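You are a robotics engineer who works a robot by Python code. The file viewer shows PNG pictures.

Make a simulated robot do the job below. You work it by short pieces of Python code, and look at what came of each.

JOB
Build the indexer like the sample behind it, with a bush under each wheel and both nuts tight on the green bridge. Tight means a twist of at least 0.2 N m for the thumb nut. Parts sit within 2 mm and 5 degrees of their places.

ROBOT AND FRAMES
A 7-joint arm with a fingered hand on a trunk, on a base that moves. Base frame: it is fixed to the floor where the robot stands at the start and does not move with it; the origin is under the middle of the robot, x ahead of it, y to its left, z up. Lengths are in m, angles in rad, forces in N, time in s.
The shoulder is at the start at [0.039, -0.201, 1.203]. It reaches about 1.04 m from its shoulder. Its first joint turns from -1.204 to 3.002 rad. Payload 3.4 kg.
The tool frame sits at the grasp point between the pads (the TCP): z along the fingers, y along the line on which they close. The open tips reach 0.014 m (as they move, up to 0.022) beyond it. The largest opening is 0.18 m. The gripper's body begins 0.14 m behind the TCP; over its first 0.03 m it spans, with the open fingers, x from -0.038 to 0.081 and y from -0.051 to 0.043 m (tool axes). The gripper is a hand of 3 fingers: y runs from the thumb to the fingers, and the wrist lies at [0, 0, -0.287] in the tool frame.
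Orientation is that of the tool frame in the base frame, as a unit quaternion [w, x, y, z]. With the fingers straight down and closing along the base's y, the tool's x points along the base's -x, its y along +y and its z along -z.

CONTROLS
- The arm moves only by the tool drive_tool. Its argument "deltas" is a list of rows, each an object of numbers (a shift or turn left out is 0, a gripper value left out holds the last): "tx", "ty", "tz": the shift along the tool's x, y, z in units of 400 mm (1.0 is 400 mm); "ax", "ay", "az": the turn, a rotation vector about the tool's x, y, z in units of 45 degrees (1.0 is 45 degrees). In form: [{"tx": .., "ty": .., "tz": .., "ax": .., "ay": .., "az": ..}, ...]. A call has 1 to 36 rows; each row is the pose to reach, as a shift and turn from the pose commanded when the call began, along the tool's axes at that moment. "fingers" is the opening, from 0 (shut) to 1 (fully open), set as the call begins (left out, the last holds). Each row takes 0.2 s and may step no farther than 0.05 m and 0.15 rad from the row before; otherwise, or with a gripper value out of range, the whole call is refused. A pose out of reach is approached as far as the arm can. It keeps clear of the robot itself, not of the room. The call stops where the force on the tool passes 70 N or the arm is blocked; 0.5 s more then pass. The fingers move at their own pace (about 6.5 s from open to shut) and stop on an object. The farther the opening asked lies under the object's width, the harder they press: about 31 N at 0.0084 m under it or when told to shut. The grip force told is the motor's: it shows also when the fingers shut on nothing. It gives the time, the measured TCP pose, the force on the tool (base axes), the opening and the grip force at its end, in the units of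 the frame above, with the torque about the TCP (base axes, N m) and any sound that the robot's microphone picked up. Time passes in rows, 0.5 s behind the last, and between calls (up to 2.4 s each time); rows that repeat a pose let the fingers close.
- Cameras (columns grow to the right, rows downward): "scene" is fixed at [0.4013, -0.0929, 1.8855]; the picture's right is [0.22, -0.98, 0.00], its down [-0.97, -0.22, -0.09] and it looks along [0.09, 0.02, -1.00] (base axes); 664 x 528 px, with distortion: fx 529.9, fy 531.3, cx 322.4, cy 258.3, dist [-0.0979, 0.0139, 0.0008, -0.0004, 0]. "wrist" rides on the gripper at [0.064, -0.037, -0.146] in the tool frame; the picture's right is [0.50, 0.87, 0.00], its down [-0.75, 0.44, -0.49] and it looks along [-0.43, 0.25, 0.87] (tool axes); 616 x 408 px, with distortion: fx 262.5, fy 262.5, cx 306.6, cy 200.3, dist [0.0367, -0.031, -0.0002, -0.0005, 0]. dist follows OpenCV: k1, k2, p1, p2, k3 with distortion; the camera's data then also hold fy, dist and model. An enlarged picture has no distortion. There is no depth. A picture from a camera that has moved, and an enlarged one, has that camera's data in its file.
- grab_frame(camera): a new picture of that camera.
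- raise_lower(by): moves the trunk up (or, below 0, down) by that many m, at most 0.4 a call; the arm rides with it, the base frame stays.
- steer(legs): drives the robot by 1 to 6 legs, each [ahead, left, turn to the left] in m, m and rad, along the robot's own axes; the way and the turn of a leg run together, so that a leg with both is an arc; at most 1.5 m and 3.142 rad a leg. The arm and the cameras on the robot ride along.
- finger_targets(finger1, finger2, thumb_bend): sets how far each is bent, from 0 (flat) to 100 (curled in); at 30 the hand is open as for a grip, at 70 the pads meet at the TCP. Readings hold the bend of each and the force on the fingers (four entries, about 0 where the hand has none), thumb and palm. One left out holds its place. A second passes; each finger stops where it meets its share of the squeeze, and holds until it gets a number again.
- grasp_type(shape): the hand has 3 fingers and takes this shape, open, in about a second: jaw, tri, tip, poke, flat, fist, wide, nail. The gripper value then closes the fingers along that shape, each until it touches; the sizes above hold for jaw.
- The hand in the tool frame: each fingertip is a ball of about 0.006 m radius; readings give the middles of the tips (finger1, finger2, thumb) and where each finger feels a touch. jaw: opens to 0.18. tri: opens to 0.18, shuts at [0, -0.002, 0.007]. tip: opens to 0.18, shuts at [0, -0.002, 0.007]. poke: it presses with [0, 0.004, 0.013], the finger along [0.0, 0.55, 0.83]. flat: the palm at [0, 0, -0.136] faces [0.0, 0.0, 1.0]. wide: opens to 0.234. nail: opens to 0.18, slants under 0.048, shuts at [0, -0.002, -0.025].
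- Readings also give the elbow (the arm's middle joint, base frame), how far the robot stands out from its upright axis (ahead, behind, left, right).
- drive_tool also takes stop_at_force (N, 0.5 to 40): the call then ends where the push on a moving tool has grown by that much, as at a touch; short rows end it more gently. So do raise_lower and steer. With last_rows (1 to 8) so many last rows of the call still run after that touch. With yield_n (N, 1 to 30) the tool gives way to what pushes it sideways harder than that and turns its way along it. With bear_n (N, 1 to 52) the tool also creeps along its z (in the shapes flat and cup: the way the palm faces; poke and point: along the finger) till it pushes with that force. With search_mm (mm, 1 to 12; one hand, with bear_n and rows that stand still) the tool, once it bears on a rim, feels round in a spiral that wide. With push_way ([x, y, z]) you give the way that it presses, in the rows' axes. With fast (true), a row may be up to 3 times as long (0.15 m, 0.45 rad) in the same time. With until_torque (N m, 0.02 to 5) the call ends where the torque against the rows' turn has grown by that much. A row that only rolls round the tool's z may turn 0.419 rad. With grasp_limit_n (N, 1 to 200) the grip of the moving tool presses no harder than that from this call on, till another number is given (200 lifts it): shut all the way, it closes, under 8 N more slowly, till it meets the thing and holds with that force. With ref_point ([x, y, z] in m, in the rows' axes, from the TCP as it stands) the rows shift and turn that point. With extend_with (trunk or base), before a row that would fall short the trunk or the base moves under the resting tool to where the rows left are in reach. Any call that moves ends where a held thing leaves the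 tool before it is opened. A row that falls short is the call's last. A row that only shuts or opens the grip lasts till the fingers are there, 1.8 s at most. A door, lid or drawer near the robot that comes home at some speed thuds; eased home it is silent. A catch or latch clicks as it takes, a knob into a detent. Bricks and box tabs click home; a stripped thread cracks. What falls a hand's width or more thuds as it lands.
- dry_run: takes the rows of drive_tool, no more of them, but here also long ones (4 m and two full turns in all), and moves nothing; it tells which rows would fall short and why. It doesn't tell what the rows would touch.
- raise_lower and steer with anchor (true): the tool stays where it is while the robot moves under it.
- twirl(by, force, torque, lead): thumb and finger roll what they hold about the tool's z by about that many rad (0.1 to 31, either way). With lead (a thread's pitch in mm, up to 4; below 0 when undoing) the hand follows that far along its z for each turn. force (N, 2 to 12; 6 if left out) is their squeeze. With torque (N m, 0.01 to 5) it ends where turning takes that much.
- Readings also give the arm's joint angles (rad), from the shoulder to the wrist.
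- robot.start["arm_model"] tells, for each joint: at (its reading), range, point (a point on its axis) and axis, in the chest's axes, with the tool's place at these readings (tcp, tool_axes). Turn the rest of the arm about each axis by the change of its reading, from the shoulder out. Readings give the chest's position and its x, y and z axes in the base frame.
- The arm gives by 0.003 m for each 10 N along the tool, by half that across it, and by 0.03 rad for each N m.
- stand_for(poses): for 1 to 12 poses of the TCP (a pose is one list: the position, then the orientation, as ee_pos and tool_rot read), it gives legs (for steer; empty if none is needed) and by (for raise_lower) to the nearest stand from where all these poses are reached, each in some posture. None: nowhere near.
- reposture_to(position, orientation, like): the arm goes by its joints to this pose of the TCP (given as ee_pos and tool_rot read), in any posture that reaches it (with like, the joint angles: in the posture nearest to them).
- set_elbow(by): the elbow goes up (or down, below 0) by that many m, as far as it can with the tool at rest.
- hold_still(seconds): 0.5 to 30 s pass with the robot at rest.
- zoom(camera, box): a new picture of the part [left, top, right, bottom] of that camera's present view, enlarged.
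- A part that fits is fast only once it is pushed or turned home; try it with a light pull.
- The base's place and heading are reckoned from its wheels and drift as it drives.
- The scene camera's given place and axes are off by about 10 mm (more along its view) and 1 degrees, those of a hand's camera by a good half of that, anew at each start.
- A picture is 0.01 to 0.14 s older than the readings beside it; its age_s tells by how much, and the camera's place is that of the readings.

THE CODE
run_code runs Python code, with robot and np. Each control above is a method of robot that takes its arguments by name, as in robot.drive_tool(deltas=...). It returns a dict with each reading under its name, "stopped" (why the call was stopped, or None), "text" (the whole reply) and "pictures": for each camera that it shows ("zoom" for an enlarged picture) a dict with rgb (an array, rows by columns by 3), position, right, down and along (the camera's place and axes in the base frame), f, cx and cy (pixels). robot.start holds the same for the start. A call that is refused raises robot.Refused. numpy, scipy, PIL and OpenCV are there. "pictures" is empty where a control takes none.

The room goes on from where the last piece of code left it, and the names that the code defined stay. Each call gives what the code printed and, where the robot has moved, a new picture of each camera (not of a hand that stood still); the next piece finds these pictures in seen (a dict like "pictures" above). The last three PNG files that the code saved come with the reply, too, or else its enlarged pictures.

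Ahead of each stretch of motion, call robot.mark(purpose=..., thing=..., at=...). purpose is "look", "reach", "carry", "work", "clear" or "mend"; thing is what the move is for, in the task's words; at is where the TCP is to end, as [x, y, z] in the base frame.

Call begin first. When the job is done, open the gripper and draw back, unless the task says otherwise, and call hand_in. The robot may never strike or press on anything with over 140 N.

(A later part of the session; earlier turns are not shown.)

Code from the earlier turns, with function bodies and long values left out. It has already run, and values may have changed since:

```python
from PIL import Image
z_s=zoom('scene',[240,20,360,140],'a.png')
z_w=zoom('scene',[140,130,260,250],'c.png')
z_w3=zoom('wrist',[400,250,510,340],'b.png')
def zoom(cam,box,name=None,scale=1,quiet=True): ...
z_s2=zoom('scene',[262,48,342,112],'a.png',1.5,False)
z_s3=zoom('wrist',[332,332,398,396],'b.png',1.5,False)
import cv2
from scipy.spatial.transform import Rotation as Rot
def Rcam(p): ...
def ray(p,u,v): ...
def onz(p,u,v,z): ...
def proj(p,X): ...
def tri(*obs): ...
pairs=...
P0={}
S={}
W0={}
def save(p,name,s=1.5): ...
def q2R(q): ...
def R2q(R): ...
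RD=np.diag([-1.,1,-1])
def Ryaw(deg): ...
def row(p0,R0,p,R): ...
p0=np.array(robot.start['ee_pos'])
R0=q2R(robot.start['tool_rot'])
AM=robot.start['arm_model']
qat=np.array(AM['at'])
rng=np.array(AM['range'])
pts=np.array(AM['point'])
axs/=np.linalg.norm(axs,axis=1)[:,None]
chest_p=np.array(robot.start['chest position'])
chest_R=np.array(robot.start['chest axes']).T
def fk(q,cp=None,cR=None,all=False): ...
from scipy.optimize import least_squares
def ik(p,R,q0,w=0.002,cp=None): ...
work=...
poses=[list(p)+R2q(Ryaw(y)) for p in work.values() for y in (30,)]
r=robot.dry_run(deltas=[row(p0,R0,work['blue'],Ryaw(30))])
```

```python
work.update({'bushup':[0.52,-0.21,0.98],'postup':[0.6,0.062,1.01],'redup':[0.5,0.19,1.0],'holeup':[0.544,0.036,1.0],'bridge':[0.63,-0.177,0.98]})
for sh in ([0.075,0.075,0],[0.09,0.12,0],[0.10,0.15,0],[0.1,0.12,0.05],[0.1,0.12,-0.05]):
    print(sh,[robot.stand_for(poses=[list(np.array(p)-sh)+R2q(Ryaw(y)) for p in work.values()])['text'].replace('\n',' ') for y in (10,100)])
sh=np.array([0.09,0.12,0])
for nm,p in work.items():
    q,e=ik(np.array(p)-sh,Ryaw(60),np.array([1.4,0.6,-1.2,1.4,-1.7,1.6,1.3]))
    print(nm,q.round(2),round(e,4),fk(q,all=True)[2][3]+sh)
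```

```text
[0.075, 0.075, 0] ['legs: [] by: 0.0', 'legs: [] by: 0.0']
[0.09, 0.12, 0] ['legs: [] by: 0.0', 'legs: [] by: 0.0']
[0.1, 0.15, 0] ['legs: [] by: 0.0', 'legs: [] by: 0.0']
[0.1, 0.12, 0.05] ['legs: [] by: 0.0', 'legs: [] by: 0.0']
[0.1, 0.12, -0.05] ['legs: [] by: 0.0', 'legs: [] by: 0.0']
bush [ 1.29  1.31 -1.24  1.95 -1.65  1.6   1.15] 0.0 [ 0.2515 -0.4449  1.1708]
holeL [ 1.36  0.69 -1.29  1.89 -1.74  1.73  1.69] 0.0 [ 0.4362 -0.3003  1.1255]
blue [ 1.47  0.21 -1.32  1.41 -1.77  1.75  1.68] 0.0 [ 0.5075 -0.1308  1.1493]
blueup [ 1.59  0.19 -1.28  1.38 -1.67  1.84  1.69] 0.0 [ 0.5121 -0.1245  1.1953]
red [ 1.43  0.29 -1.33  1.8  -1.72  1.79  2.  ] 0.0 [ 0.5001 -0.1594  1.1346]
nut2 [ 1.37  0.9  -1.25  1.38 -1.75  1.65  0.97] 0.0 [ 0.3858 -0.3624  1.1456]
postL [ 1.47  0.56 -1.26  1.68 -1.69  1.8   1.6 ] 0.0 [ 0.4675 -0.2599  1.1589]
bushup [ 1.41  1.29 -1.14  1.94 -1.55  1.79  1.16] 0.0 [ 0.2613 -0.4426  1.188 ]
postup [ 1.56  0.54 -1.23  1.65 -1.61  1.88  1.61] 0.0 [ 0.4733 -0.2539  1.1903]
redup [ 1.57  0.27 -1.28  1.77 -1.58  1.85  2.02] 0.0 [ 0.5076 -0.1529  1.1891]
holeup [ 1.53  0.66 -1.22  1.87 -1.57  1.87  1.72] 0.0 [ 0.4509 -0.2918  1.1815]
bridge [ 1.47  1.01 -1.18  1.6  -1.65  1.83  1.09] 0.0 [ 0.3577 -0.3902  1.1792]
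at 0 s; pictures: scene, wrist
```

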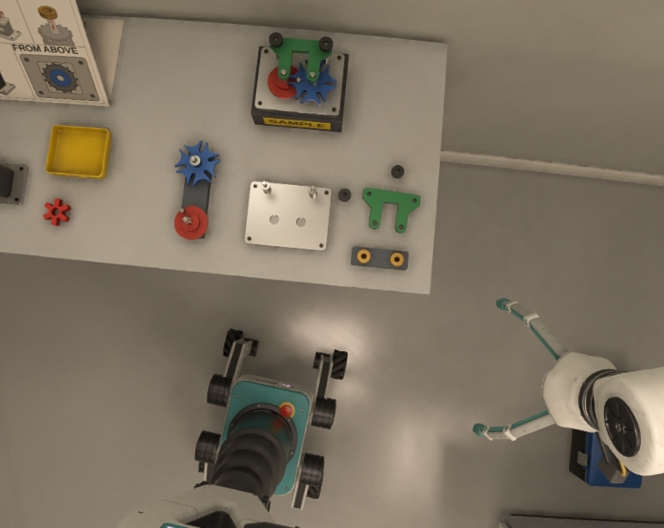

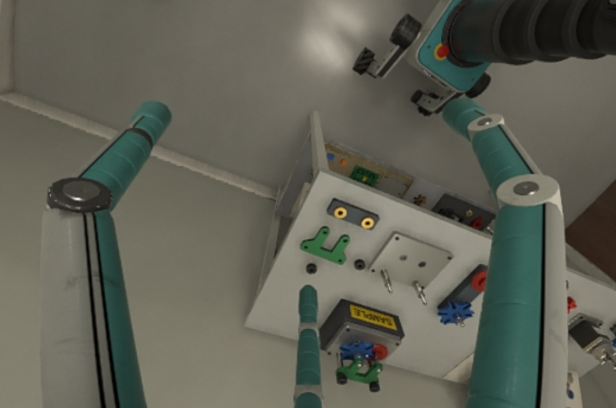

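```python
import time
def show(r,keys=('stopped','clock','ee_pos','tool_rot','wrist_force','torque','finger_gap','gripper_force','bend','finger forces','fingertips','joint angles')):
    print(' | '.join(f"{k}: {r.get(k)}" for k in keys))
robot.mark(purpose='reach',thing='bush',at=[0.454,-0.257,1.194])
r=robot.steer(legs=[[0.09,0.12,0.0]]);print(r['text'])
r=robot.grasp_type(shape='tip');print(r['text'])
last=r
```

```text
clock: 2.0
ee_pos: [0.452, -0.2583, 1.1935]
tool_rot: [-0.001, 0.002, 1.0, 0.0]
wrist_force: [0.5, 0.3, -0.8]
torque: [0.01, -0.01, 0.02]
finger_gap: 0.1798
gripper_force: 0.1
shape: jaw
bend: [30.0, 30.0, 30.0]
finger forces: [0.1, 0.0, 0.0, 0.0, 0.1, 0.0]
fingertips: [[0.083, 0.0483, 0.0073], [-0.083, 0.0481, 0.007], [-0.001, -0.0962, 0.007]]
joint angles: [0.148, 2.098, 0.265, 1.833, -0.965, 1.744, 1.934]
elbow: [0.142, -0.4101, 1.4045]
trunk travel left (down, up): [-0.311, 0.232]
robot x, y, heading: [0.0898, 0.1186, 0.001]
stands out: [0.457, 0.271, 0.253, 0.619]
chest position: [0.1112, 0.114, 1.2052]
chest axes: [[0.9979, -0.0022, -0.0648], [0.0026, 1.0, 0.0051], [0.0648, -0.0053, 0.9979]]
clock: 2.9
ee_pos: [0.4525, -0.2578, 1.1932]
tool_rot: [-0.001, 0.002, 1.0, 0.0]
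wrist_force: [0.9, -0.5, -1.2]
torque: [-0.05, 0.03, -0.02]
finger_gap: 0.1798
gripper_force: 0.0
shape: tip
bend: [30.0, 30.0, 30.0]
finger forces: [0.0, 0.0, 0.0, 0.1, 0.0, 0.0]
fingertips: [[0.083, 0.0483, 0.0073], [-0.083, 0.0481, 0.007], [-0.001, -0.0962, 0.007]]
joint angles: [0.15, 2.096, 0.264, 1.833, -0.967, 1.744, 1.934]
elbow: [0.1395, -0.4075, 1.4078]
trunk travel left (down, up): [-0.311, 0.232]
robot x, y, heading: [0.088, 0.1179, -0.002]
stands out: [0.457, 0.271, 0.254, 0.62]
chest position: [0.11, 0.1129, 1.2024]
chest axes: [[0.9979, -0.0023, -0.0648], [0.0026, 1.0, 0.0054], [0.0648, -0.0055, 0.9979]]
at 3 s; pictures: scene, wrist
```

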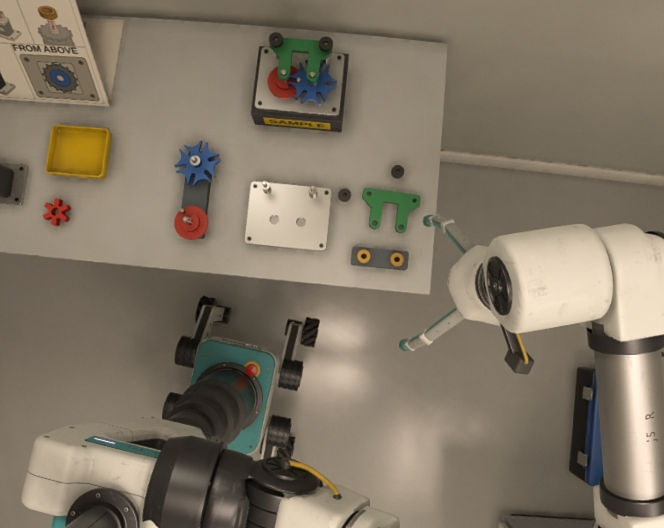

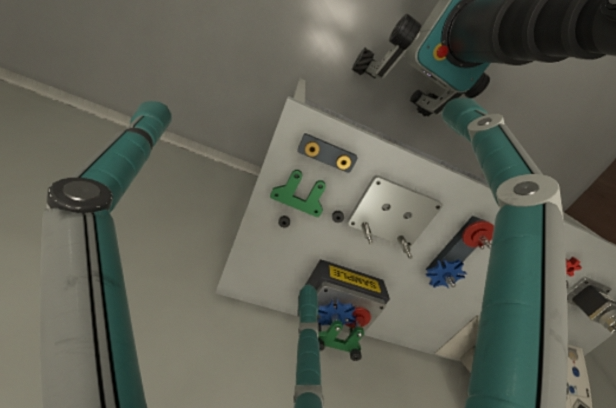

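```python
def mosaic(cam='wrist',k=6):
    g=robot.grab_frame(camera=cam); p=g['pictures'][cam]
    H,W=p['rgb'].shape[:2]
    f=p['f']*k; cx=(p['cx']+.5)*k-.5; cy=(p['cy']+.5)*k-.5
    out=np.zeros((H*k,W*k,3),np.uint8); best=np.full((H*k,W*k),-1.,np.float32)
    n=7
    for i in range(n):
        for j in range(n):
            box=[int(i*W/n),int(j*H/n),int((i+1)*W/n),int((j+1)*H/n)]
            z=zoom(cam,box); s=f/z['f']; h,w=z['rgb'].shape[:2]
            x0=max(0,int(cx-s*z['cx']));y0=max(0,int(cy-s*z['cy']));x1=min(W*k,int(cx+s*(w-z['cx']))+1);y1=min(H*k,int(cy+s*(h-z['cy']))+1)
            M=np.array([[s,0,cx-s*z['cx']-x0],[0,s,cy-s*z['cy']-y0]])
            im=cv2.warpAffine(z['rgb'],M,(x1-x0,y1-y0),flags=cv2.INTER_CUBIC)
            yy,xx=np.mgrid[0:h,0:w]; wt=np.minimum(np.minimum(xx,w-1-xx),np.minimum(yy,h-1-yy)).astype(np.float32)
            wt=cv2.warpAffine(wt,M,(x1-x0,y1-y0),borderValue=-2)
            m=wt>best[y0:y1,x0:x1]; out[y0:y1,x0:x1][m]=im[m]; best[y0:y1,x0:x1][m]=wt[m]
    d={kk:z[kk] for kk in('position','right','down','along')}; d.update(rgb=out,f=f,cx=cx,cy=cy,read={kk:vv for kk,vv in g.items() if kk!='pictures'})
    return d
t=time.time(); V={}; V[1]=mosaic(); print(time.time()-t); print({k:v for k,v in V[1].items() if k!='rgb'})
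def crop(p,box,name,s=None,grid=0):
    im=Image.fromarray(p['rgb'] if isinstance(p,dict) else p).crop([int(b) for b in box])
    if s is None: s=min(1200/im.width,1000/im.height)
    im=im.resize((int(round(im.width*s)),int(round(im.height*s))),Image.LANCZOS); im.save(name); print(name,[int(b) for b in box],'scale',round(s,4))
crop(V[1],[1580,760,2780,1600],'a.png',1)
crop(V[1],[2500,1260,3000,1760],'b.png',2)
crop(V[1],[1820,1700,2320,2200],'c.png',2)
```

```text
14.374370098114014
{'position': array([ 0.3895, -0.296 ,  1.3381]), 'right': array([-0.498 ,  0.8672,  0.002 ]), 'down': array([0.7558, 0.4329, 0.4913]), 'along': array([ 0.4251,  0.2462, -0.871 ]), 'f': 1575.0, 'cx': 1842.1000000000001, 'cy': 1204.3000000000002, 'read': {'stopped': None, 'text': 'taken', 'taken': ''}}
a.png [1580, 760, 2780, 1600] scale 1
b.png [2500, 1260, 3000, 1760] scale 2
c.png [1820, 1700, 2320, 2200] scale 2
at 3 s; pictures: a.png, b.png, c.png
```

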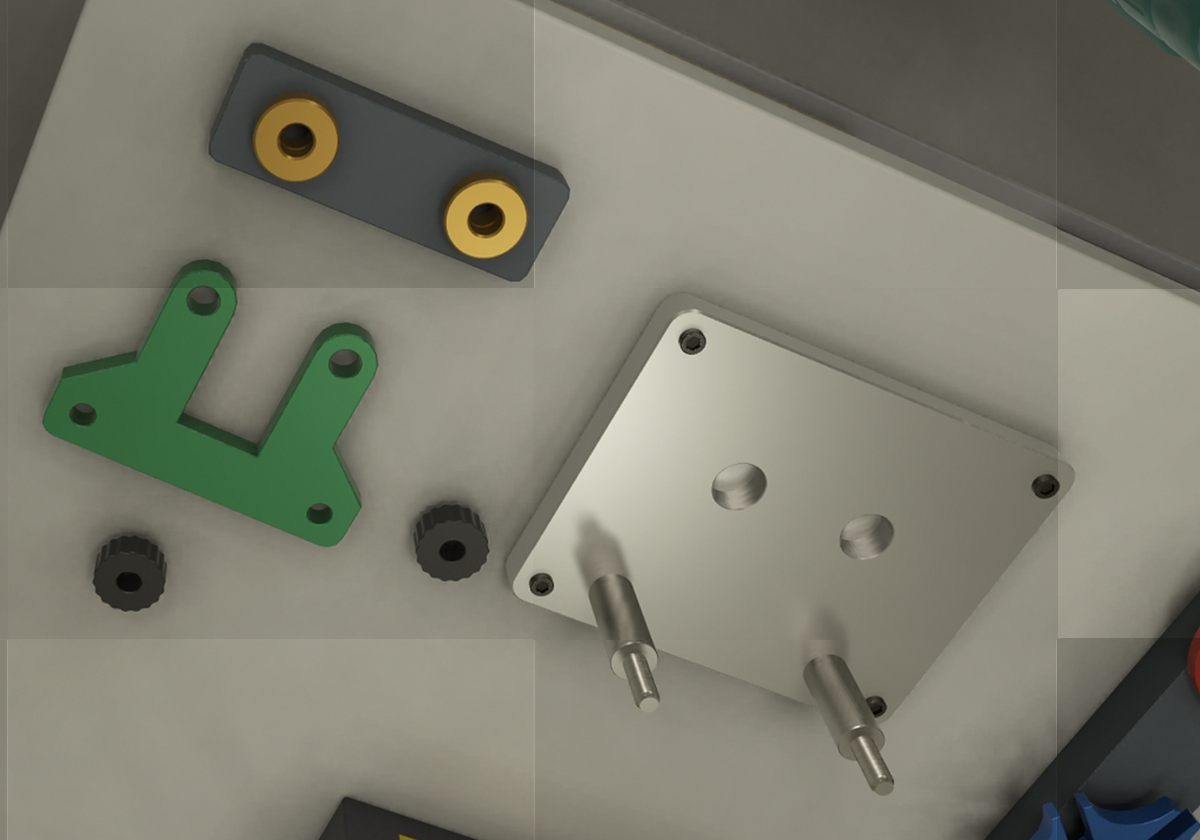

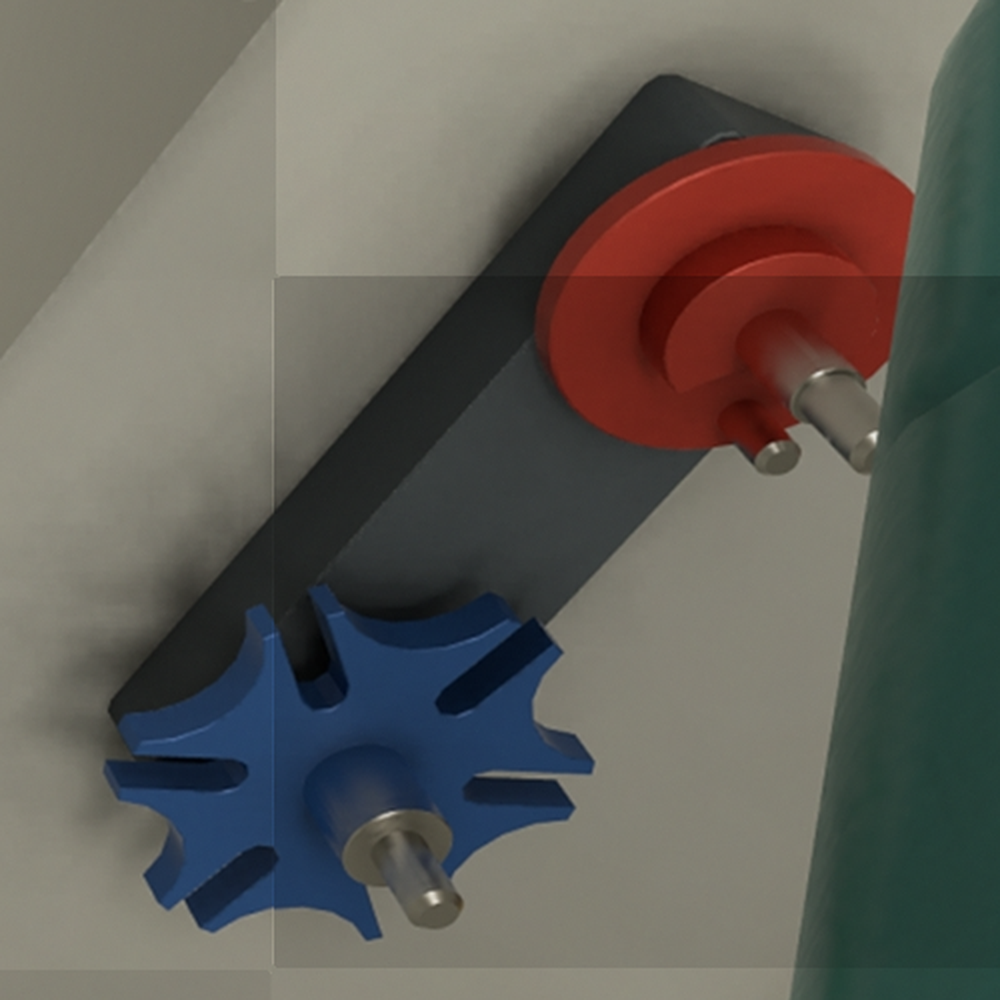

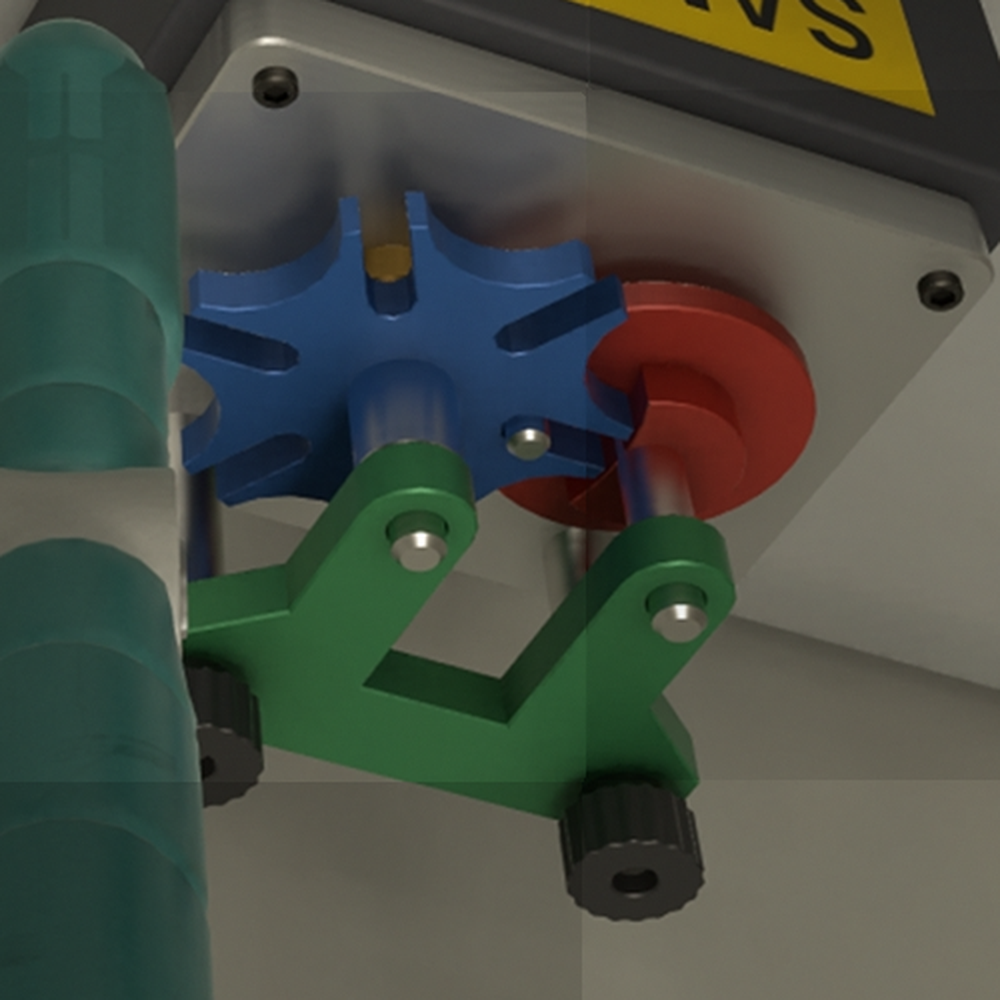

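```python
V[1]['read']=last
chest_p=np.array([0.1105,0.1135,1.204])
tgt=np.array([0.500,-0.165,1.06])
q,e=ik(tgt,Ryaw(40),np.array([1.5,1.1,-1.2,1.9,-1.45,1.75,1.6]));print(q,e,fk(q,all=True)[2][3])
robot.mark(purpose='reach',thing='bush',at=[0.512,-0.146,0.89])
r=robot.reposture_to(position=tgt.tolist(),orientation=R2q(Ryaw(40)),like=q.tolist());print(r['text']);last=r
V[2]=mosaic();V[2]['read']=last
```

```text
[ 1.6187  1.1919 -1.1546  1.9735 -1.4112  1.9414  1.6829] 3.7815129737932723e-06 [ 0.2982 -0.4274  1.2138]
clock: 7.5
ee_pos: [0.4999, -0.1643, 1.0604]
tool_rot: [-0.002, -0.341, 0.94, 0.0]
wrist_force: [-0.3, 0.2, 0.6]
torque: [0.04, 0.02, 0.02]
finger_gap: 0.1798
gripper_force: 0.1
shape: tip
bend: [30.0, 30.0, 30.0]
finger forces: [0.0, 0.0, 0.1, 0.0, 0.0, 0.0]
fingertips: [[0.083, 0.0483, 0.0073], [-0.083, 0.0481, 0.007], [-0.001, -0.0962, 0.007]]
joint angles: [1.6, 1.164, -1.121, 1.981, -1.412, 1.965, 1.716]
elbow: [0.3094, -0.4236, 1.2117]
trunk travel left (down, up): [-0.311, 0.232]
robot x, y, heading: [0.088, 0.1179, 0.0]
stands out: [0.518, 0.27, 0.254, 0.629]
chest position: [0.1105, 0.1131, 1.2035]
chest axes: [[0.9978, -0.0023, -0.0658], [0.0026, 1.0, 0.0052], [0.0657, -0.0053, 0.9978]]
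at 7 s; pictures: scene, wrist, 190_zoom.png, 191_zoom.png, 192_zoom.png
```

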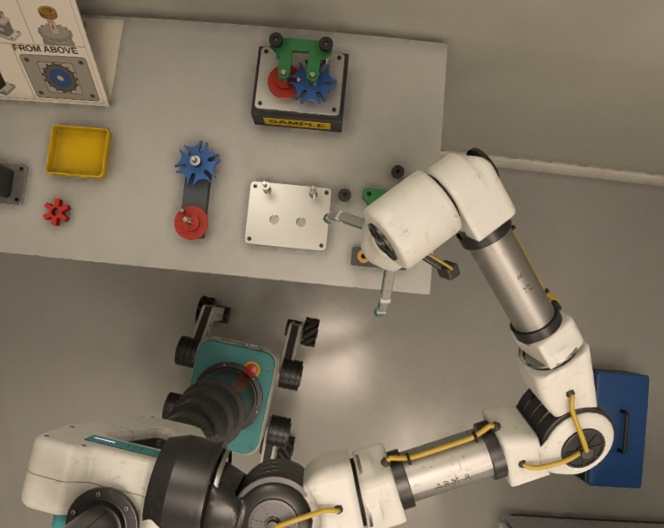

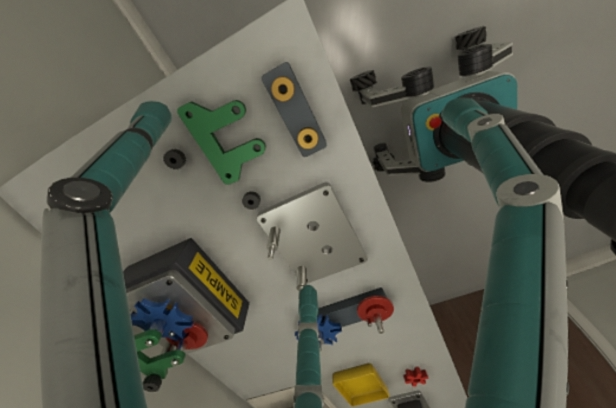

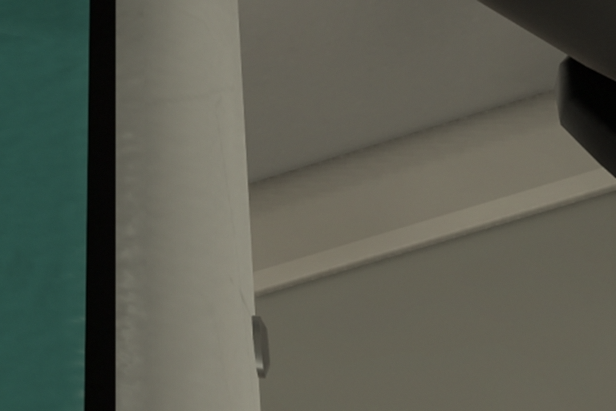

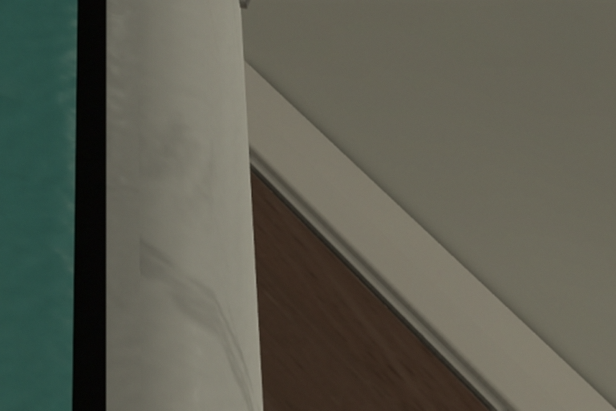

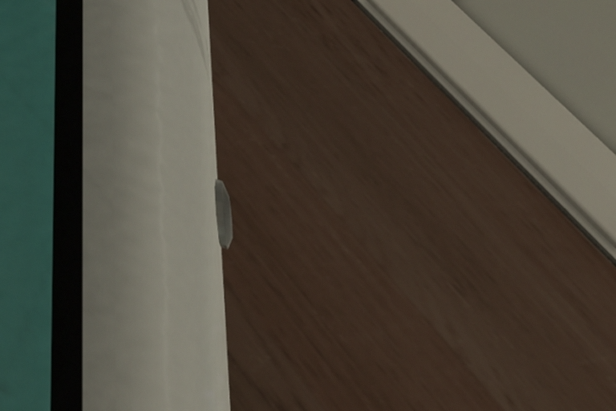

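```python
from scipy import ndimage as ndi
from scipy.optimize import minimize
def ortho(p,c,half,res=0.0001):
    # top view: up=+x, left=+y
    n=int(round(2*half/res)); a=(np.arange(n)-(n-1)/2)*res
    Y,X=np.meshgrid(c[1]-a,c[0]-a)
    uv=proj(p,np.stack([X.ravel(),Y.ravel(),np.full(X.size,c[2])],1)).astype(np.float32)
    return cv2.remap(p['rgb'],uv[:,0].reshape(n,n),uv[:,1].reshape(n,n),cv2.INTER_CUBIC)
def fitcirc(p,c,r0,search=0.006,dr=0.06,res=0.0001,sig=1.5,fixr=False,arc=None):
    c=np.array(c,float); half=r0*1.25+search+0.001
    im=ortho(p,c,half,res); n=im.shape[0]; g=np.sqrt(im.astype(np.float32))
    gx=ndi.gaussian_filter(g,(sig,sig,0),order=(0,1,0));gy=ndi.gaussian_filter(g,(sig,sig,0),order=(1,0,0))
    A=(gx*gx).sum(2);B=(gx*gy).sum(2);C=(gy*gy).sum(2)
    th=np.linspace(0,2*np.pi,120,endpoint=False) if arc is None else np.concatenate([np.radians(np.arange(a,b,3.)) for a,b in arc])
    cs,sn=np.cos(th),-np.sin(th)
    def score(u,v,r,order=1):
        u=np.asarray(u,float)[...,None];v=np.asarray(v,float)[...,None]
        co=[v+r*sn,u+r*cs]
        a,b,cc=[ndi.map_coordinates(M,co,order=order) for M in (A,B,C)]
        rad=np.maximum(a*cs*cs+2*b*cs*sn+cc*sn*sn,0);tan=np.maximum(a*sn*sn-2*b*cs*sn+cc*cs*cs,0)
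        return np.sqrt(np.maximum(np.sqrt(rad)-2*np.sqrt(tan),0)).mean(-1)
    s=np.arange(-search/res,search/res+1,2); U,Vv=np.meshgrid(s+(n-1)/2,s+(n-1)/2); best=(-1,)
    for r in ([r0/res] if fixr else np.arange(r0*(1-dr)/res,r0*(1+dr)/res+1,1.5)):
        sc=score(U,Vv,r,0);i=np.unravel_index(sc.argmax(),sc.shape)
        if sc[i]>best[0]: best=(sc[i],U[i],Vv[i],r)
    x0=np.array(best[1:])
    o=minimize(lambda x:-score(x[0],x[1],r0/res if fixr else x[2]),x0,method='Nelder-Mead',options=dict(initial_simplex=np.vstack([x0,x0+np.eye(3)]),xatol=0.02,fatol=1e-6))
    u,v,r=o.x
    if fixr: r=r0/res
    X=np.array([c[0]-(v-(n-1)/2)*res,c[1]-(u-(n-1)/2)*res,c[2]])
    vis=im.copy()
    for t in np.linspace(0,2*np.pi,24,endpoint=False): cv2.circle(vis,(int(round(u+r*np.cos(t))),int(round(v+r*np.sin(t)))),1,(255,0,255),-1)
    h=int(r*1.6+15); vis=np.array(Image.fromarray(vis).crop((int(u-h),int(v-h),int(u+h),int(v+h))).resize((200,200),Image.LANCZOS))
    return dict(X=X,r=r*res,uv=proj(p,X)[0],score=-o.fun,vis=vis)
def sheet(items,name,cols=6):
    rows=(len(items)+cols-1)//cols; h,w=items[0][1].shape[:2]; out=np.zeros((rows*h,cols*w,3),np.uint8)
    for i,(t,im) in enumerate(items):
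        im=im.copy();cv2.putText(im,t,(3,14),0,0.5,(255,255,0),1,cv2.LINE_AA);out[i//cols*h:(i//cols+1)*h,i%cols*w:(i%cols+1)*w]=im
    Image.fromarray(out).save(name)
RAD={'bushR':0.0127,'bushL':0.0127,'holeR':0.0092,'holeL':0.0092,'scrFR':0.004,'scrFL':0.004,'scrBR':0.004,'brBL':0.0043,'brBR':0.0043,'brFL':0.0055,'brFR':0.0055,'nut1':0.0045,'nut2':0.0045}
ap1={'bushR':(296,140),'bushL':(486,219),'holeR':(739,486),'holeL':(867,537),'scrFR':(692,343),'scrFL':(1046,487),'scrBR':(541,586),'brBL':(319,513),'brBR':(83,414),'brFL':(345,364),'brFR':(204,301),'nut1':(452,550),'nut2':(128,581)}
ap2={'bushR':(283,89),'bushL':(308,139),'holeR':(313,226),'holeL':(327,250),'scrFR':(326,192.5),'scrFL':(361,260),'scrBR':(264,220),'brBL':(228.5,176),'brBR':(189,115),'brFL':(257,148),'brFR':(236,110),'nut1':(251,201.5),'nut2':(173.5,160)}
def raw2m(u,v):
    p=robot.start['pictures']['wrist'];K=np.array([[p['f'],0,p['cx']],[0,p['f'],p['cy']],[0,0,1]])
    x,y=cv2.undistortPoints(np.array([[[u,v]]],float),K,p['dist'])[0,0]; return x*1575+1842.1,y*1575+1204.3
OBS={};items=[]
for k in RAD:
    a=(ap1[k][0]+1580,ap1[k][1]+760);b=raw2m(*ap2[k])
    X,e=tri((V[1],*a),(V[2],*b))
    f1=fitcirc(V[1],onz(V[1],*a,X[2]),RAD[k],0.0015,0.1);f2=fitcirc(V[2],onz(V[2],*b,X[2]),RAD[k],0.002,0.1)
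    OBS[(1,k)]=f1;OBS[(2,k)]=f2;items+=[(k+' 1',f1['vis']),(k+' 2',f2['vis'])]
    X,e=tri((V[1],*f1['uv']),(V[2],*f2['uv']));print(k,X,np.round(e,4),round(f1['r']*2000,2),round(f2['r']*2000,2))
sheet(items,'a.png')
crop(V[2],[900,330,2300,1760],'b.png',0.8)
crop(V[2],[1740,1660,2440,2120],'c.png',1.6)
```

```text
bushR [ 0.5134 -0.2101  0.8897] [0.0019 0.0019] 24.13 23.89
bushL [ 0.5047 -0.1504  0.8978] [0.0016 0.0016] 23.91 23.51
holeR [ 0.5393 -0.0314  0.9025] [0.0003 0.0003] 17.9 17.48
holeL [0.5342 0.0182 0.9003] [0.0002 0.0002] 17.99 16.89
scrFR [ 0.5066 -0.0734  0.8989] [0.0009 0.0009] 7.87 7.64
scrFL [0.4915 0.0598 0.8965] [0. 0.] 8.02 7.89
scrBR [ 0.5901 -0.0782  0.9278] [0.0003 0.0003] 8.04 7.65
brBL [ 0.6182 -0.1396  0.8948] [0.002 0.002] 8.36 8.08
brBR [ 0.6397 -0.2202  0.8626] [0.002 0.002] 8.98 8.9
brFL [ 0.5706 -0.1582  0.8854] [0.0019 0.0019] 10.72 10.67
brFR [ 0.5787 -0.206   0.8718] [0.002 0.002] 10.83 10.99
nut1 [ 0.5922 -0.1099  0.9303] [0.0011 0.0011] 7.68 7.25
nut2 [ 0.7022 -0.1717  0.8488] [0.0018 0.0018] 8.99 9.26
b.png [900, 330, 2300, 1760] scale 0.8
c.png [1740, 1660, 2440, 2120] scale 1.6
at 7 s; pictures: a.png, b.png, c.png
```

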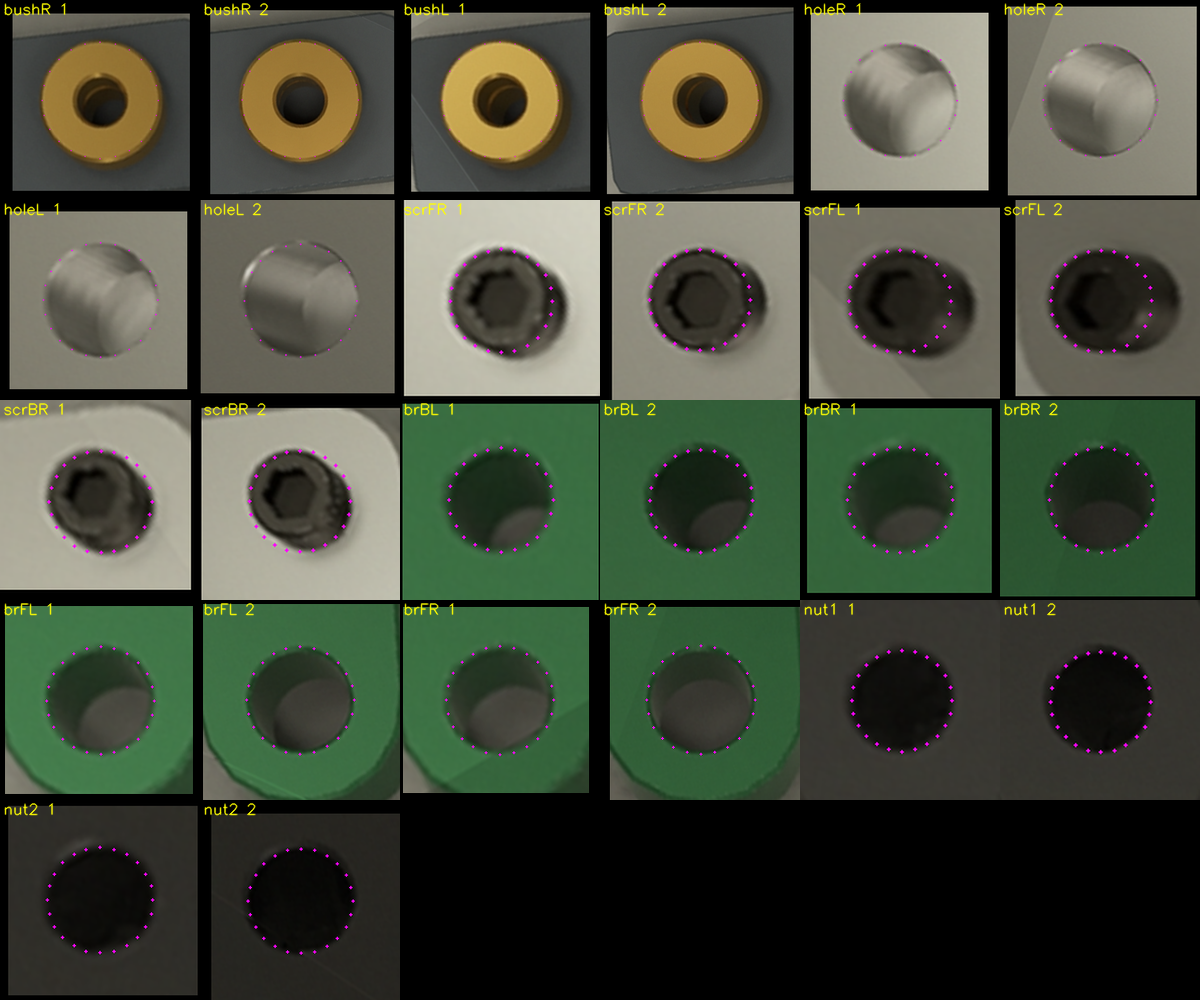

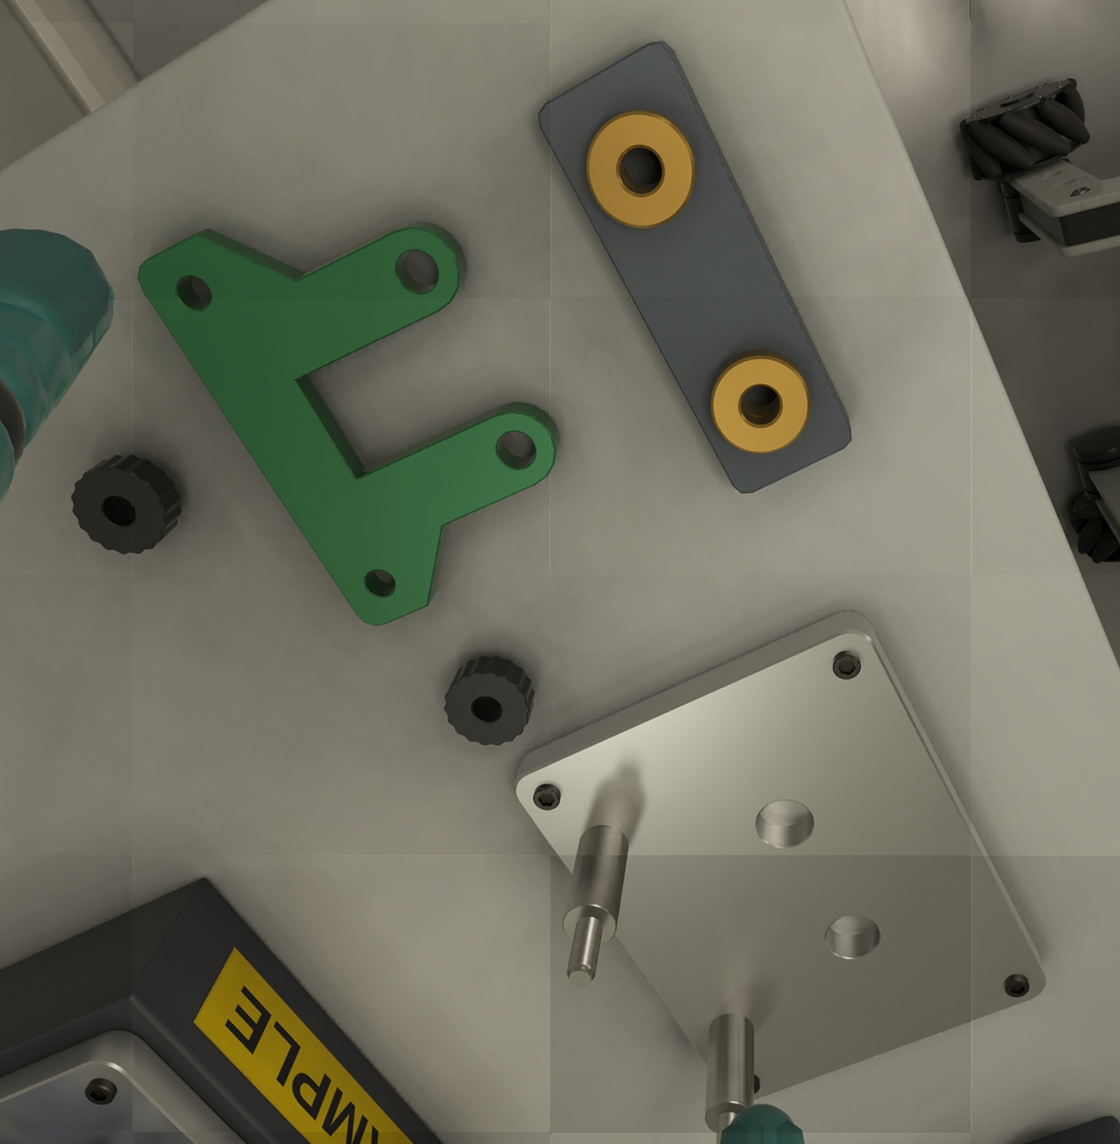

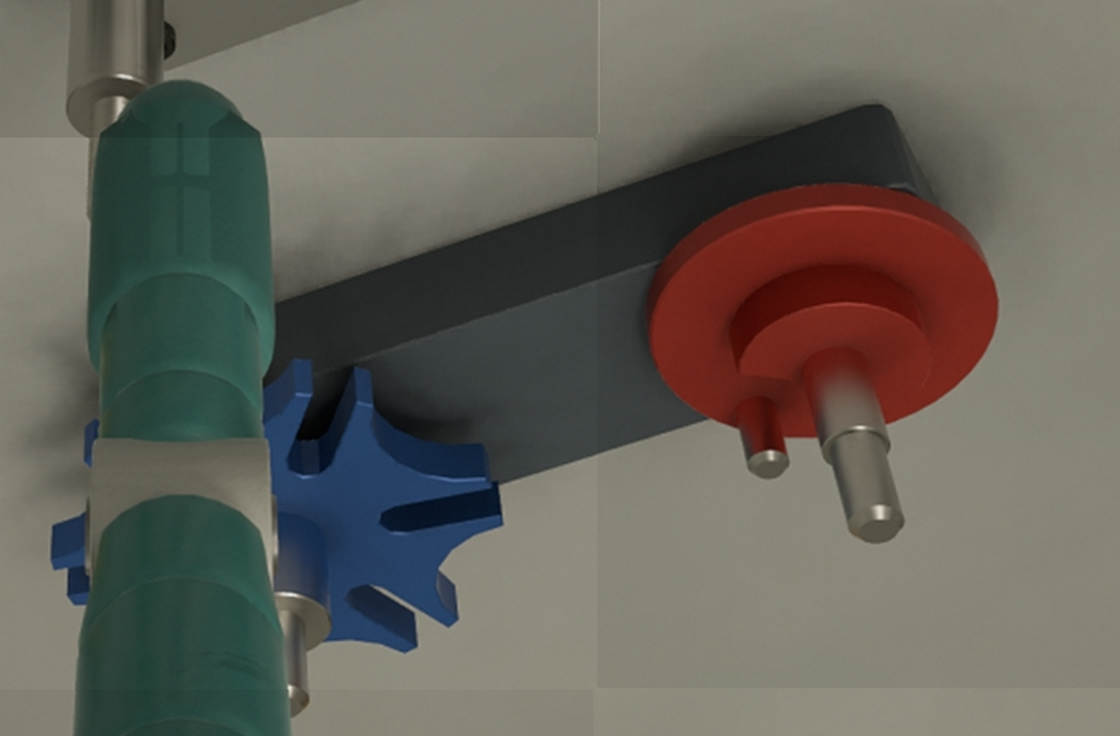

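```python
ZG={'bushR':'bush','bushL':'bush','holeR':'plate','holeL':'plate','scrFR':'scr','scrFL':'scr','scrBR':'scr','scrBL':'scr','brBL':'br','brBR':'br','brFL':'br','brFR':'br','nut1':'nut','nut2':'nut','postR':'post','postL':'post'}
RAD.update({'bushR':0.0058,'bushL':0.0058})
# nominal mount from the views so far
def mount_from(vs):
    ts=[];Rs=[]
    for p in vs:
        Rt=q2R(p['read']['tool_rot']);ts.append(Rt.T@(p['position']-p['read']['ee_pos']));Rs.append(Rt.T@Rcam(p))
    return np.mean(ts,0),Rot.from_matrix(Rs).mean().as_matrix(),ts,Rs
w0=dict(robot.start['pictures']['wrist'],read=robot.start)
tm,Rm,ts,Rs=mount_from([w0,V[1],V[2]]);print(tm,Rm,ts,sep='\n')
items=[]
src={'bushR':'bush','bushL':'bush','holeR':'plate','holeL':'plate','scrFR':'plate','scrFL':'plate','scrBR':'plate','brBL':'bridge','brBR':'bridge','brFL':'bridge','brFR':'bridge','nut1':'bridge','nut2':'bridge'}
for k in RAD:
    z=P0[k][2]
    for v in (1,2):
        f=fitcirc(V[v],onz(V[v],*OBS[(v,k)]['uv'],z),RAD[k],0.001,0.08);f['p']=V[v];OBS[(v,k)]=f
    (pz,u,v_),(pw,uw,vw)=pairs[k]
    p=S[src[k]];f=fitcirc(p,onz(pz,u,v_,z),RAD[k],0.001,0.08,sig=2.5);f['p']=p;OBS[('S',k)]=f
    p=W0['plate' if src[k]=='plate' else 'bush'];f0=fitcirc(p,onz(pw,uw,vw,z),RAD[k],0.001,0.08,sig=2.5);f0['p']=p;OBS[(0,k)]=f0
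    items+=[(k+' S',f['vis']),(k+' 0',f0['vis']),(k+' 2',OBS[(2,k)]['vis'])]
    print(k,[round(OBS[(v,k)]['r']*2000,2) for v in('S',0,1,2)])
sheet(items,'a.png',9)
```

```text
[ 0.0635 -0.038  -0.1452]
[[ 0.5012 -0.7534 -0.4255]
 [ 0.8653  0.436   0.2473]
 [-0.0007 -0.4922  0.8705]]
[array([ 0.0636, -0.038 , -0.1451]), array([ 0.0631, -0.0385, -0.1448]), array([ 0.0638, -0.0375, -0.1457])]
bushR [np.float64(10.49), np.float64(11.49), np.float64(10.61), np.float64(11.82)]
bushL [np.float64(11.58), np.float64(11.4), np.float64(11.59), np.float64(11.73)]
holeR [np.float64(19.02), np.float64(18.46), np.float64(18.93), np.float64(18.95)]
holeL [np.float64(18.96), np.float64(18.38), np.float64(18.85), np.float64(18.08)]
scrFR [np.float64(8.29), np.float64(8.53), np.float64(8.31), np.float64(8.28)]
scrFL [np.float64(8.33), np.float64(8.43), np.float64(8.25), np.float64(8.21)]
scrBR [np.float64(8.35), np.float64(8.89), np.float64(8.37), np.float64(8.3)]
brBL [np.float64(9.37), np.float64(8.33), np.float64(8.78), np.float64(8.66)]
brBR [np.float64(9.35), np.float64(8.41), np.float64(8.88), np.float64(8.77)]
brFL [np.float64(11.37), np.float64(10.74), np.float64(11.24), np.float64(11.37)]
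brFR [np.float64(11.42), np.float64(10.82), np.float64(11.12), np.float64(11.4)]
nut1 [np.float64(9.67), np.float64(8.35), np.float64(8.81), np.float64(8.81)]
nut2 [np.float64(9.76), np.float64(8.35), np.float64(8.7), np.float64(8.87)]
at 7 s; pictures: a.png
```

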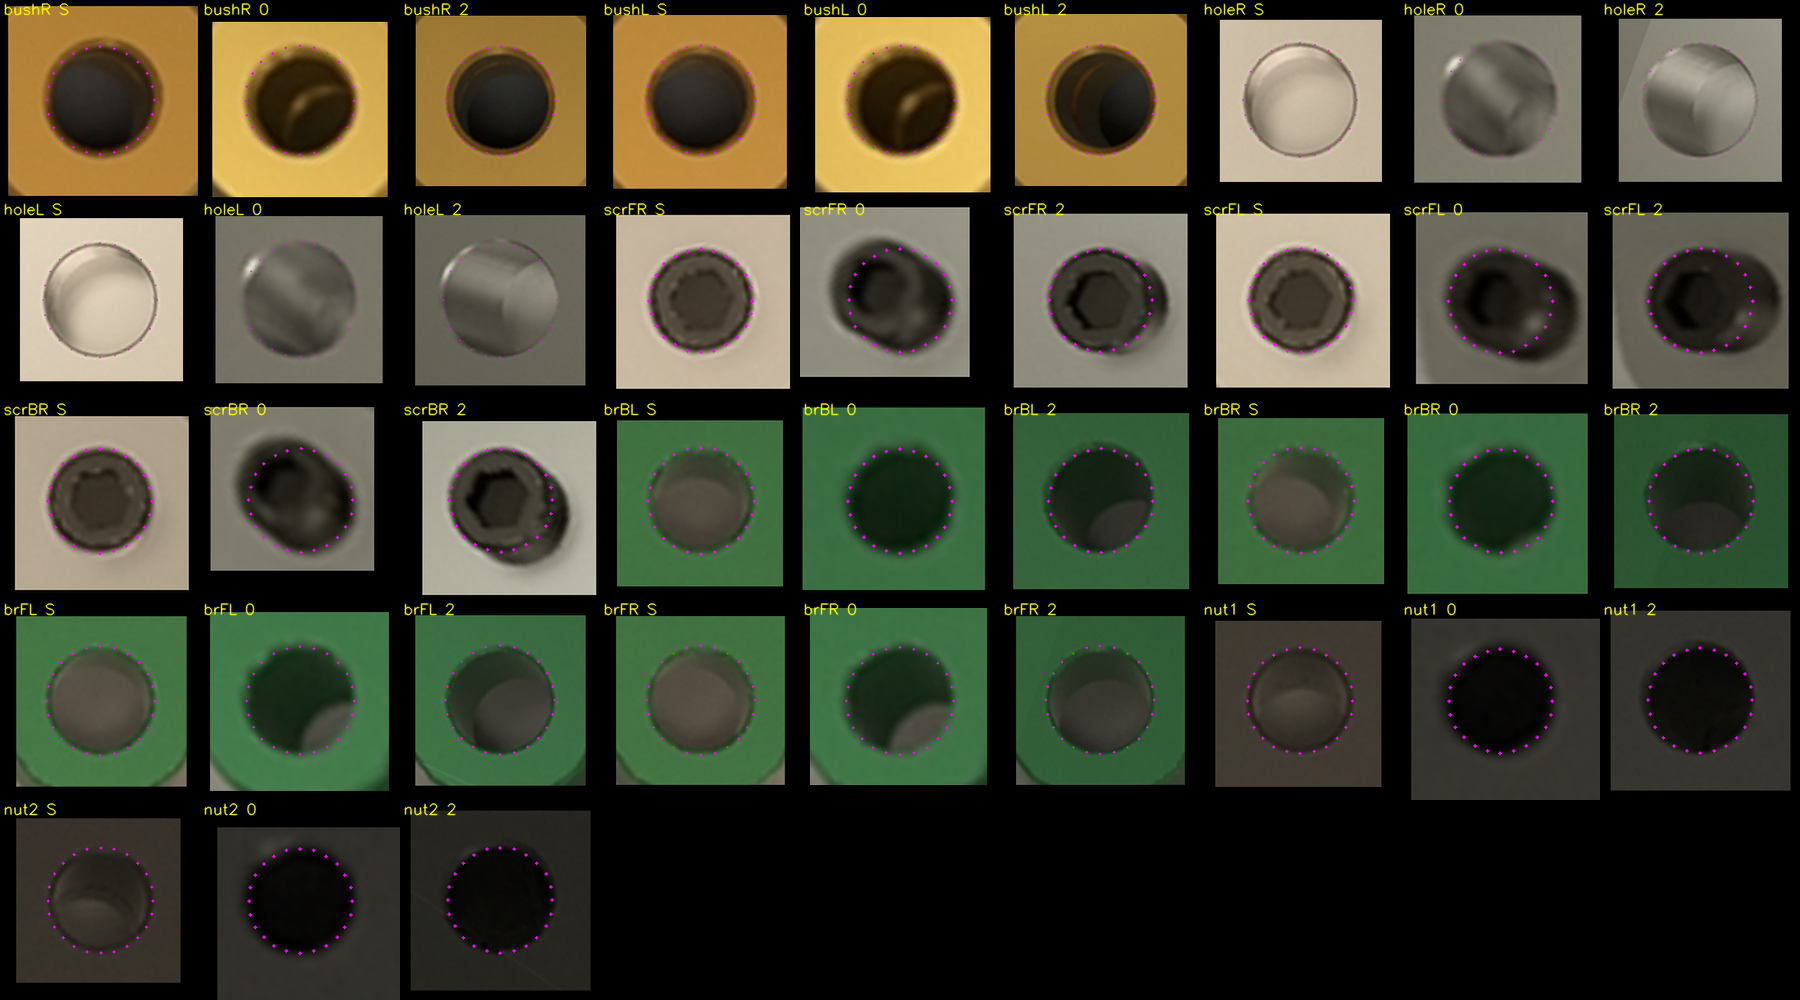

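```python
for k in('bushR','bushL'):
    for v in('S',0,1,2):
        o=OBS[(v,k)];f=fitcirc(o['p'],o['X'],0.00582,0.001,fixr=True,sig=2);f['p']=o['p'];OBS[(v,k)]=f
for k in('scrFR','scrBR'): OBS.pop((0,k),None)
OBS.pop((1,'scrBR'),None)
o=OBS[(2,'holeL')];f=fitcirc(o['p'],o['X'],0.00947,0.001,fixr=True);f['p']=o['p'];OBS[(2,'holeL')]=f
def man(v,p,k,x,y,s=1.,off=(0,0),w=0.6): OBS[(v,k)]=dict(p=p,uv=np.array([(x+.5)/s-.5+off[0],(y+.5)/s-.5+off[1]]),w=w)
man('S',S['plate'],'postL',286,107,1.5);man('S',S['plate'],'postR',719,148,1.5)
man('S',S['red'],'redtop',451,371,1.5);man('S',S['red'],'pin',420,294,1.5);man('S',z_w,'bluetop',303,126)
man(0,W0['plate'],'postR',301.5,499,1.5);man(0,W0['plate'],'postL',565.5,586,1.5);man(0,z_w3,'bluetop',342,345)
man(1,V[1],'postR',649,704,1,(1580,760));man(1,V[1],'postL',883,787,1,(1580,760))
man(1,V[1],'bluetop',437,910,2,(2500,1260));man(1,V[1],'pin',778,459,2,(2500,1260))
man(2,V[2],'postR',580,977,.8,(900,330));man(2,V[2],'redtop',877,528,1.6,(1740,1660));man(2,V[2],'pin',769,466,1.6,(1740,1660))
for k,a in {'S_blue':(419,552),'S_red':(680,624),'S_pin':(529,444),'S_scrFR':(276,90),'S_scrFL':(942,293),'S_nutL':(634,880)}.items(): man(1,V[1],k,*a,2,(1820,1700))
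for k,a in {'S_blue':(623,323),'S_red':(277,292),'S_pin':(459,390),'S_scrFR':(883,753)}.items(): man('S',z_s2,k,*a,1.5)
for k,a in {'S_blue':(411,333),'S_red':(598,380),'S_pin':(481,237),'S_scrFL':(778,120),'S_nutL':(557,557)}.items(): man(0,z_s3,k,*a,1.5)
man('S',z_s,'S_scrFL',163,364);man('S',z_s,'S_nutL',229,85)
PT=dict(P0);PT['redtop']=np.array([0.5,0.19,0.93]);PT['pin']=np.array([0.52,0.2,0.9])
EXTRA=[]  # functions (pts, handeye t, handeye R, corrected cams)-> residuals
def BA(verbose=True):
    global CAM,HE
    views=sorted({v for v,k in OBS if v!='S'}); names=sorted({k for v,k in OBS})
    nomp={v:next(o['p'] for (vv,k),o in OBS.items() if vv==v) for v in views+['S']}
    nv=len(views)
    obs=[(v,names.index(k),np.array([(o['uv'][0]-o['p']['cx'])/o['p']['f'],(o['uv'][1]-o['p']['cy'])/o['p']['f']]),o.get('w',1)*(3000 if v=='S' else 1575)/0.7) for (v,k),o in OBS.items()]
    def cams(x):
        C={};Rh=Rot.from_rotvec(x[3:6]).as_matrix()
        p=nomp['S'];C['S']=(p['position']+x[6:9],Rot.from_rotvec(x[9:12]).as_matrix()@Rcam(p))
        for i,v in enumerate(views):
            p=nomp[v];d=x[12+6*i:18+6*i];Rt=Rcam(p)@Rm.T;pt=p['position']-Rt@tm
            Rt=Rot.from_rotvec(d[3:]).as_matrix()@Rt;pt=pt+d[:3]
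            C[v]=(pt+Rt@(tm+x[:3]),Rt@Rh@Rm)
        return C
    def res(x):
        C=cams(x);X=x[12+6*nv:].reshape(-1,3);r=[]
        for v,j,n,w in obs:
            c=(X[j]-C[v][0])@C[v][1];r+=list((c[:2]/c[2]-n)*w)
        r+=list(x[:3]/0.005)+list(x[3:6]/0.008)+list(x[6:9]/0.012)+list(x[9:12]/0.015)
        for i,v in enumerate(views):
            d=x[12+6*i:18+6*i];r+=list(d/(np.array([.003,.003,.0005,.002,.002,.005]) if v==0 else np.array([.0004]*3+[.0015]*3)))
        for g in set(ZG.values()):
            z=np.array([X[names.index(k)][2] for k in ZG if ZG[k]==g and k in names])
            if len(z)>1: r+=list((z-z.mean())/0.00005)
        for fn in EXTRA: r+=list(fn(dict(zip(names,X)),tm+x[:3],Rot.from_rotvec(x[3:6]).as_matrix()@Rm,C))
        return np.array(r)
    x0=np.r_[np.zeros(12+6*nv),np.concatenate([PT[k] for k in names])]
    s=least_squares(res,x0,loss='soft_l1',f_scale=2,x_scale=0.001)
    x=s.x;CAM=cams(x);HE=(tm+x[:3],Rot.from_rotvec(x[3:6]).as_matrix()@Rm)
    sd=np.sqrt(np.diag(np.linalg.inv(s.jac.T@s.jac)))
    for j,k in enumerate(names): PT[k]=x[12+6*nv+3*j:15+6*nv+3*j]
    print('handeye',x[:6],'sd',sd[:6],'rms',np.sqrt(np.mean(s.fun[:2*len(obs)]**2)))
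    print('outliers',[(key,s.fun[2*i:2*i+2].round(1)) for i,key in enumerate(OBS) if np.abs(s.fun[2*i:2*i+2]).max()>3])
    if verbose:
        print('scene',x[6:12])
        for i,v in enumerate(views): print('view',v,x[12+6*i:18+6*i])
        for j,k in enumerate(names): print(k,PT[k],sd[12+6*nv+3*j:15+6*nv+3*j])
BA()
```

```text
Traceback (most recent call last):
  File "code15", line 58, in <module>
    BA()
    ~~^^
  File "code15", line 47, in BA
    x0=np.r_[np.zeros(12+6*nv),np.concatenate([PT[k] for k in names])]
                                               ~~^^^
KeyError: 'S_nutL'
at 7 s; pictures: none, as the robot has not moved
```

```python
PT['S_nutL']=np.array([0.846,0.093,1.0]);BA()
```

```text
handeye [ 0.0042 -0.0002 -0.      0.005   0.0039 -0.0006] sd [0.0016 0.0018 0.0047 0.0023 0.0027 0.0066] rms 0.25805104868225903
outliers []
scene [-0.004  -0.     -0.0001 -0.0013  0.0084 -0.0038]
view 0 [ 0.0022 -0.0002 -0.0001 -0.0003  0.0003 -0.0002]
view 1 [-0.      0.      0.0001  0.0001 -0.0001  0.0003]
view 2 [ 0.     -0.     -0.     -0.0001 -0.0001 -0.0002]
S_blue [0.7888 0.0114 0.9884] [0.0033 0.0033 0.0051]
S_nutL [0.8351 0.0874 0.9999] [0.0037 0.0037 0.0051]
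S_pin [0.7857 0.037  0.9595] [0.0033 0.0033 0.0052]
S_red [0.7824 0.0625 0.9886] [0.0033 0.0034 0.0051]
S_scrFL [0.7358 0.1009 0.9358] [0.0032 0.0032 0.0052]
S_scrFR [ 0.7526 -0.0369  0.9357] [0.003  0.003  0.0053]
bluetop [0.6092 0.2013 0.9264] [0.0032 0.003  0.0051]
brBL [ 0.6251 -0.1354  0.8701] [0.0023 0.0022 0.0054]
brBR [ 0.6311 -0.2245  0.8701] [0.0023 0.0022 0.0054]
brFL [ 0.571  -0.1579  0.8701] [0.002  0.0019 0.0054]
brFR [ 0.5745 -0.2094  0.8701] [0.002  0.0019 0.0054]
bushL [ 0.5026 -0.1497  0.8828] [0.0017 0.0016 0.0053]
bushR [ 0.5101 -0.2128  0.8828] [0.0017 0.0016 0.0053]
holeL [0.536  0.0333 0.8742] [0.0022 0.0021 0.0053]
holeR [ 0.5421 -0.0181  0.8742] [0.002  0.0019 0.0053]
nut1 [ 0.612  -0.0894  0.876 ] [0.0022 0.0022 0.0054]
nut2 [ 0.6798 -0.1812  0.876 ] [0.0025 0.0025 0.0054]
pin [0.5123 0.206  0.8983] [0.0029 0.0027 0.0052]
postL [0.5892 0.0585 0.9369] [0.0025 0.0024 0.0052]
postR [ 0.5996 -0.03    0.9369] [0.0022 0.0022 0.0052]
redtop [0.4946 0.1872 0.9273] [0.0028 0.0026 0.0052]
scrBR [ 0.6084 -0.0542  0.8769] [0.0022 0.0022 0.0053]
scrFL [0.4893 0.0716 0.8769] [0.0022 0.0021 0.0053]
scrFR [ 0.5057 -0.0663  0.8769] [0.0018 0.0017 0.0053]
at 7 s; pictures: none, as the robot has not moved
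```

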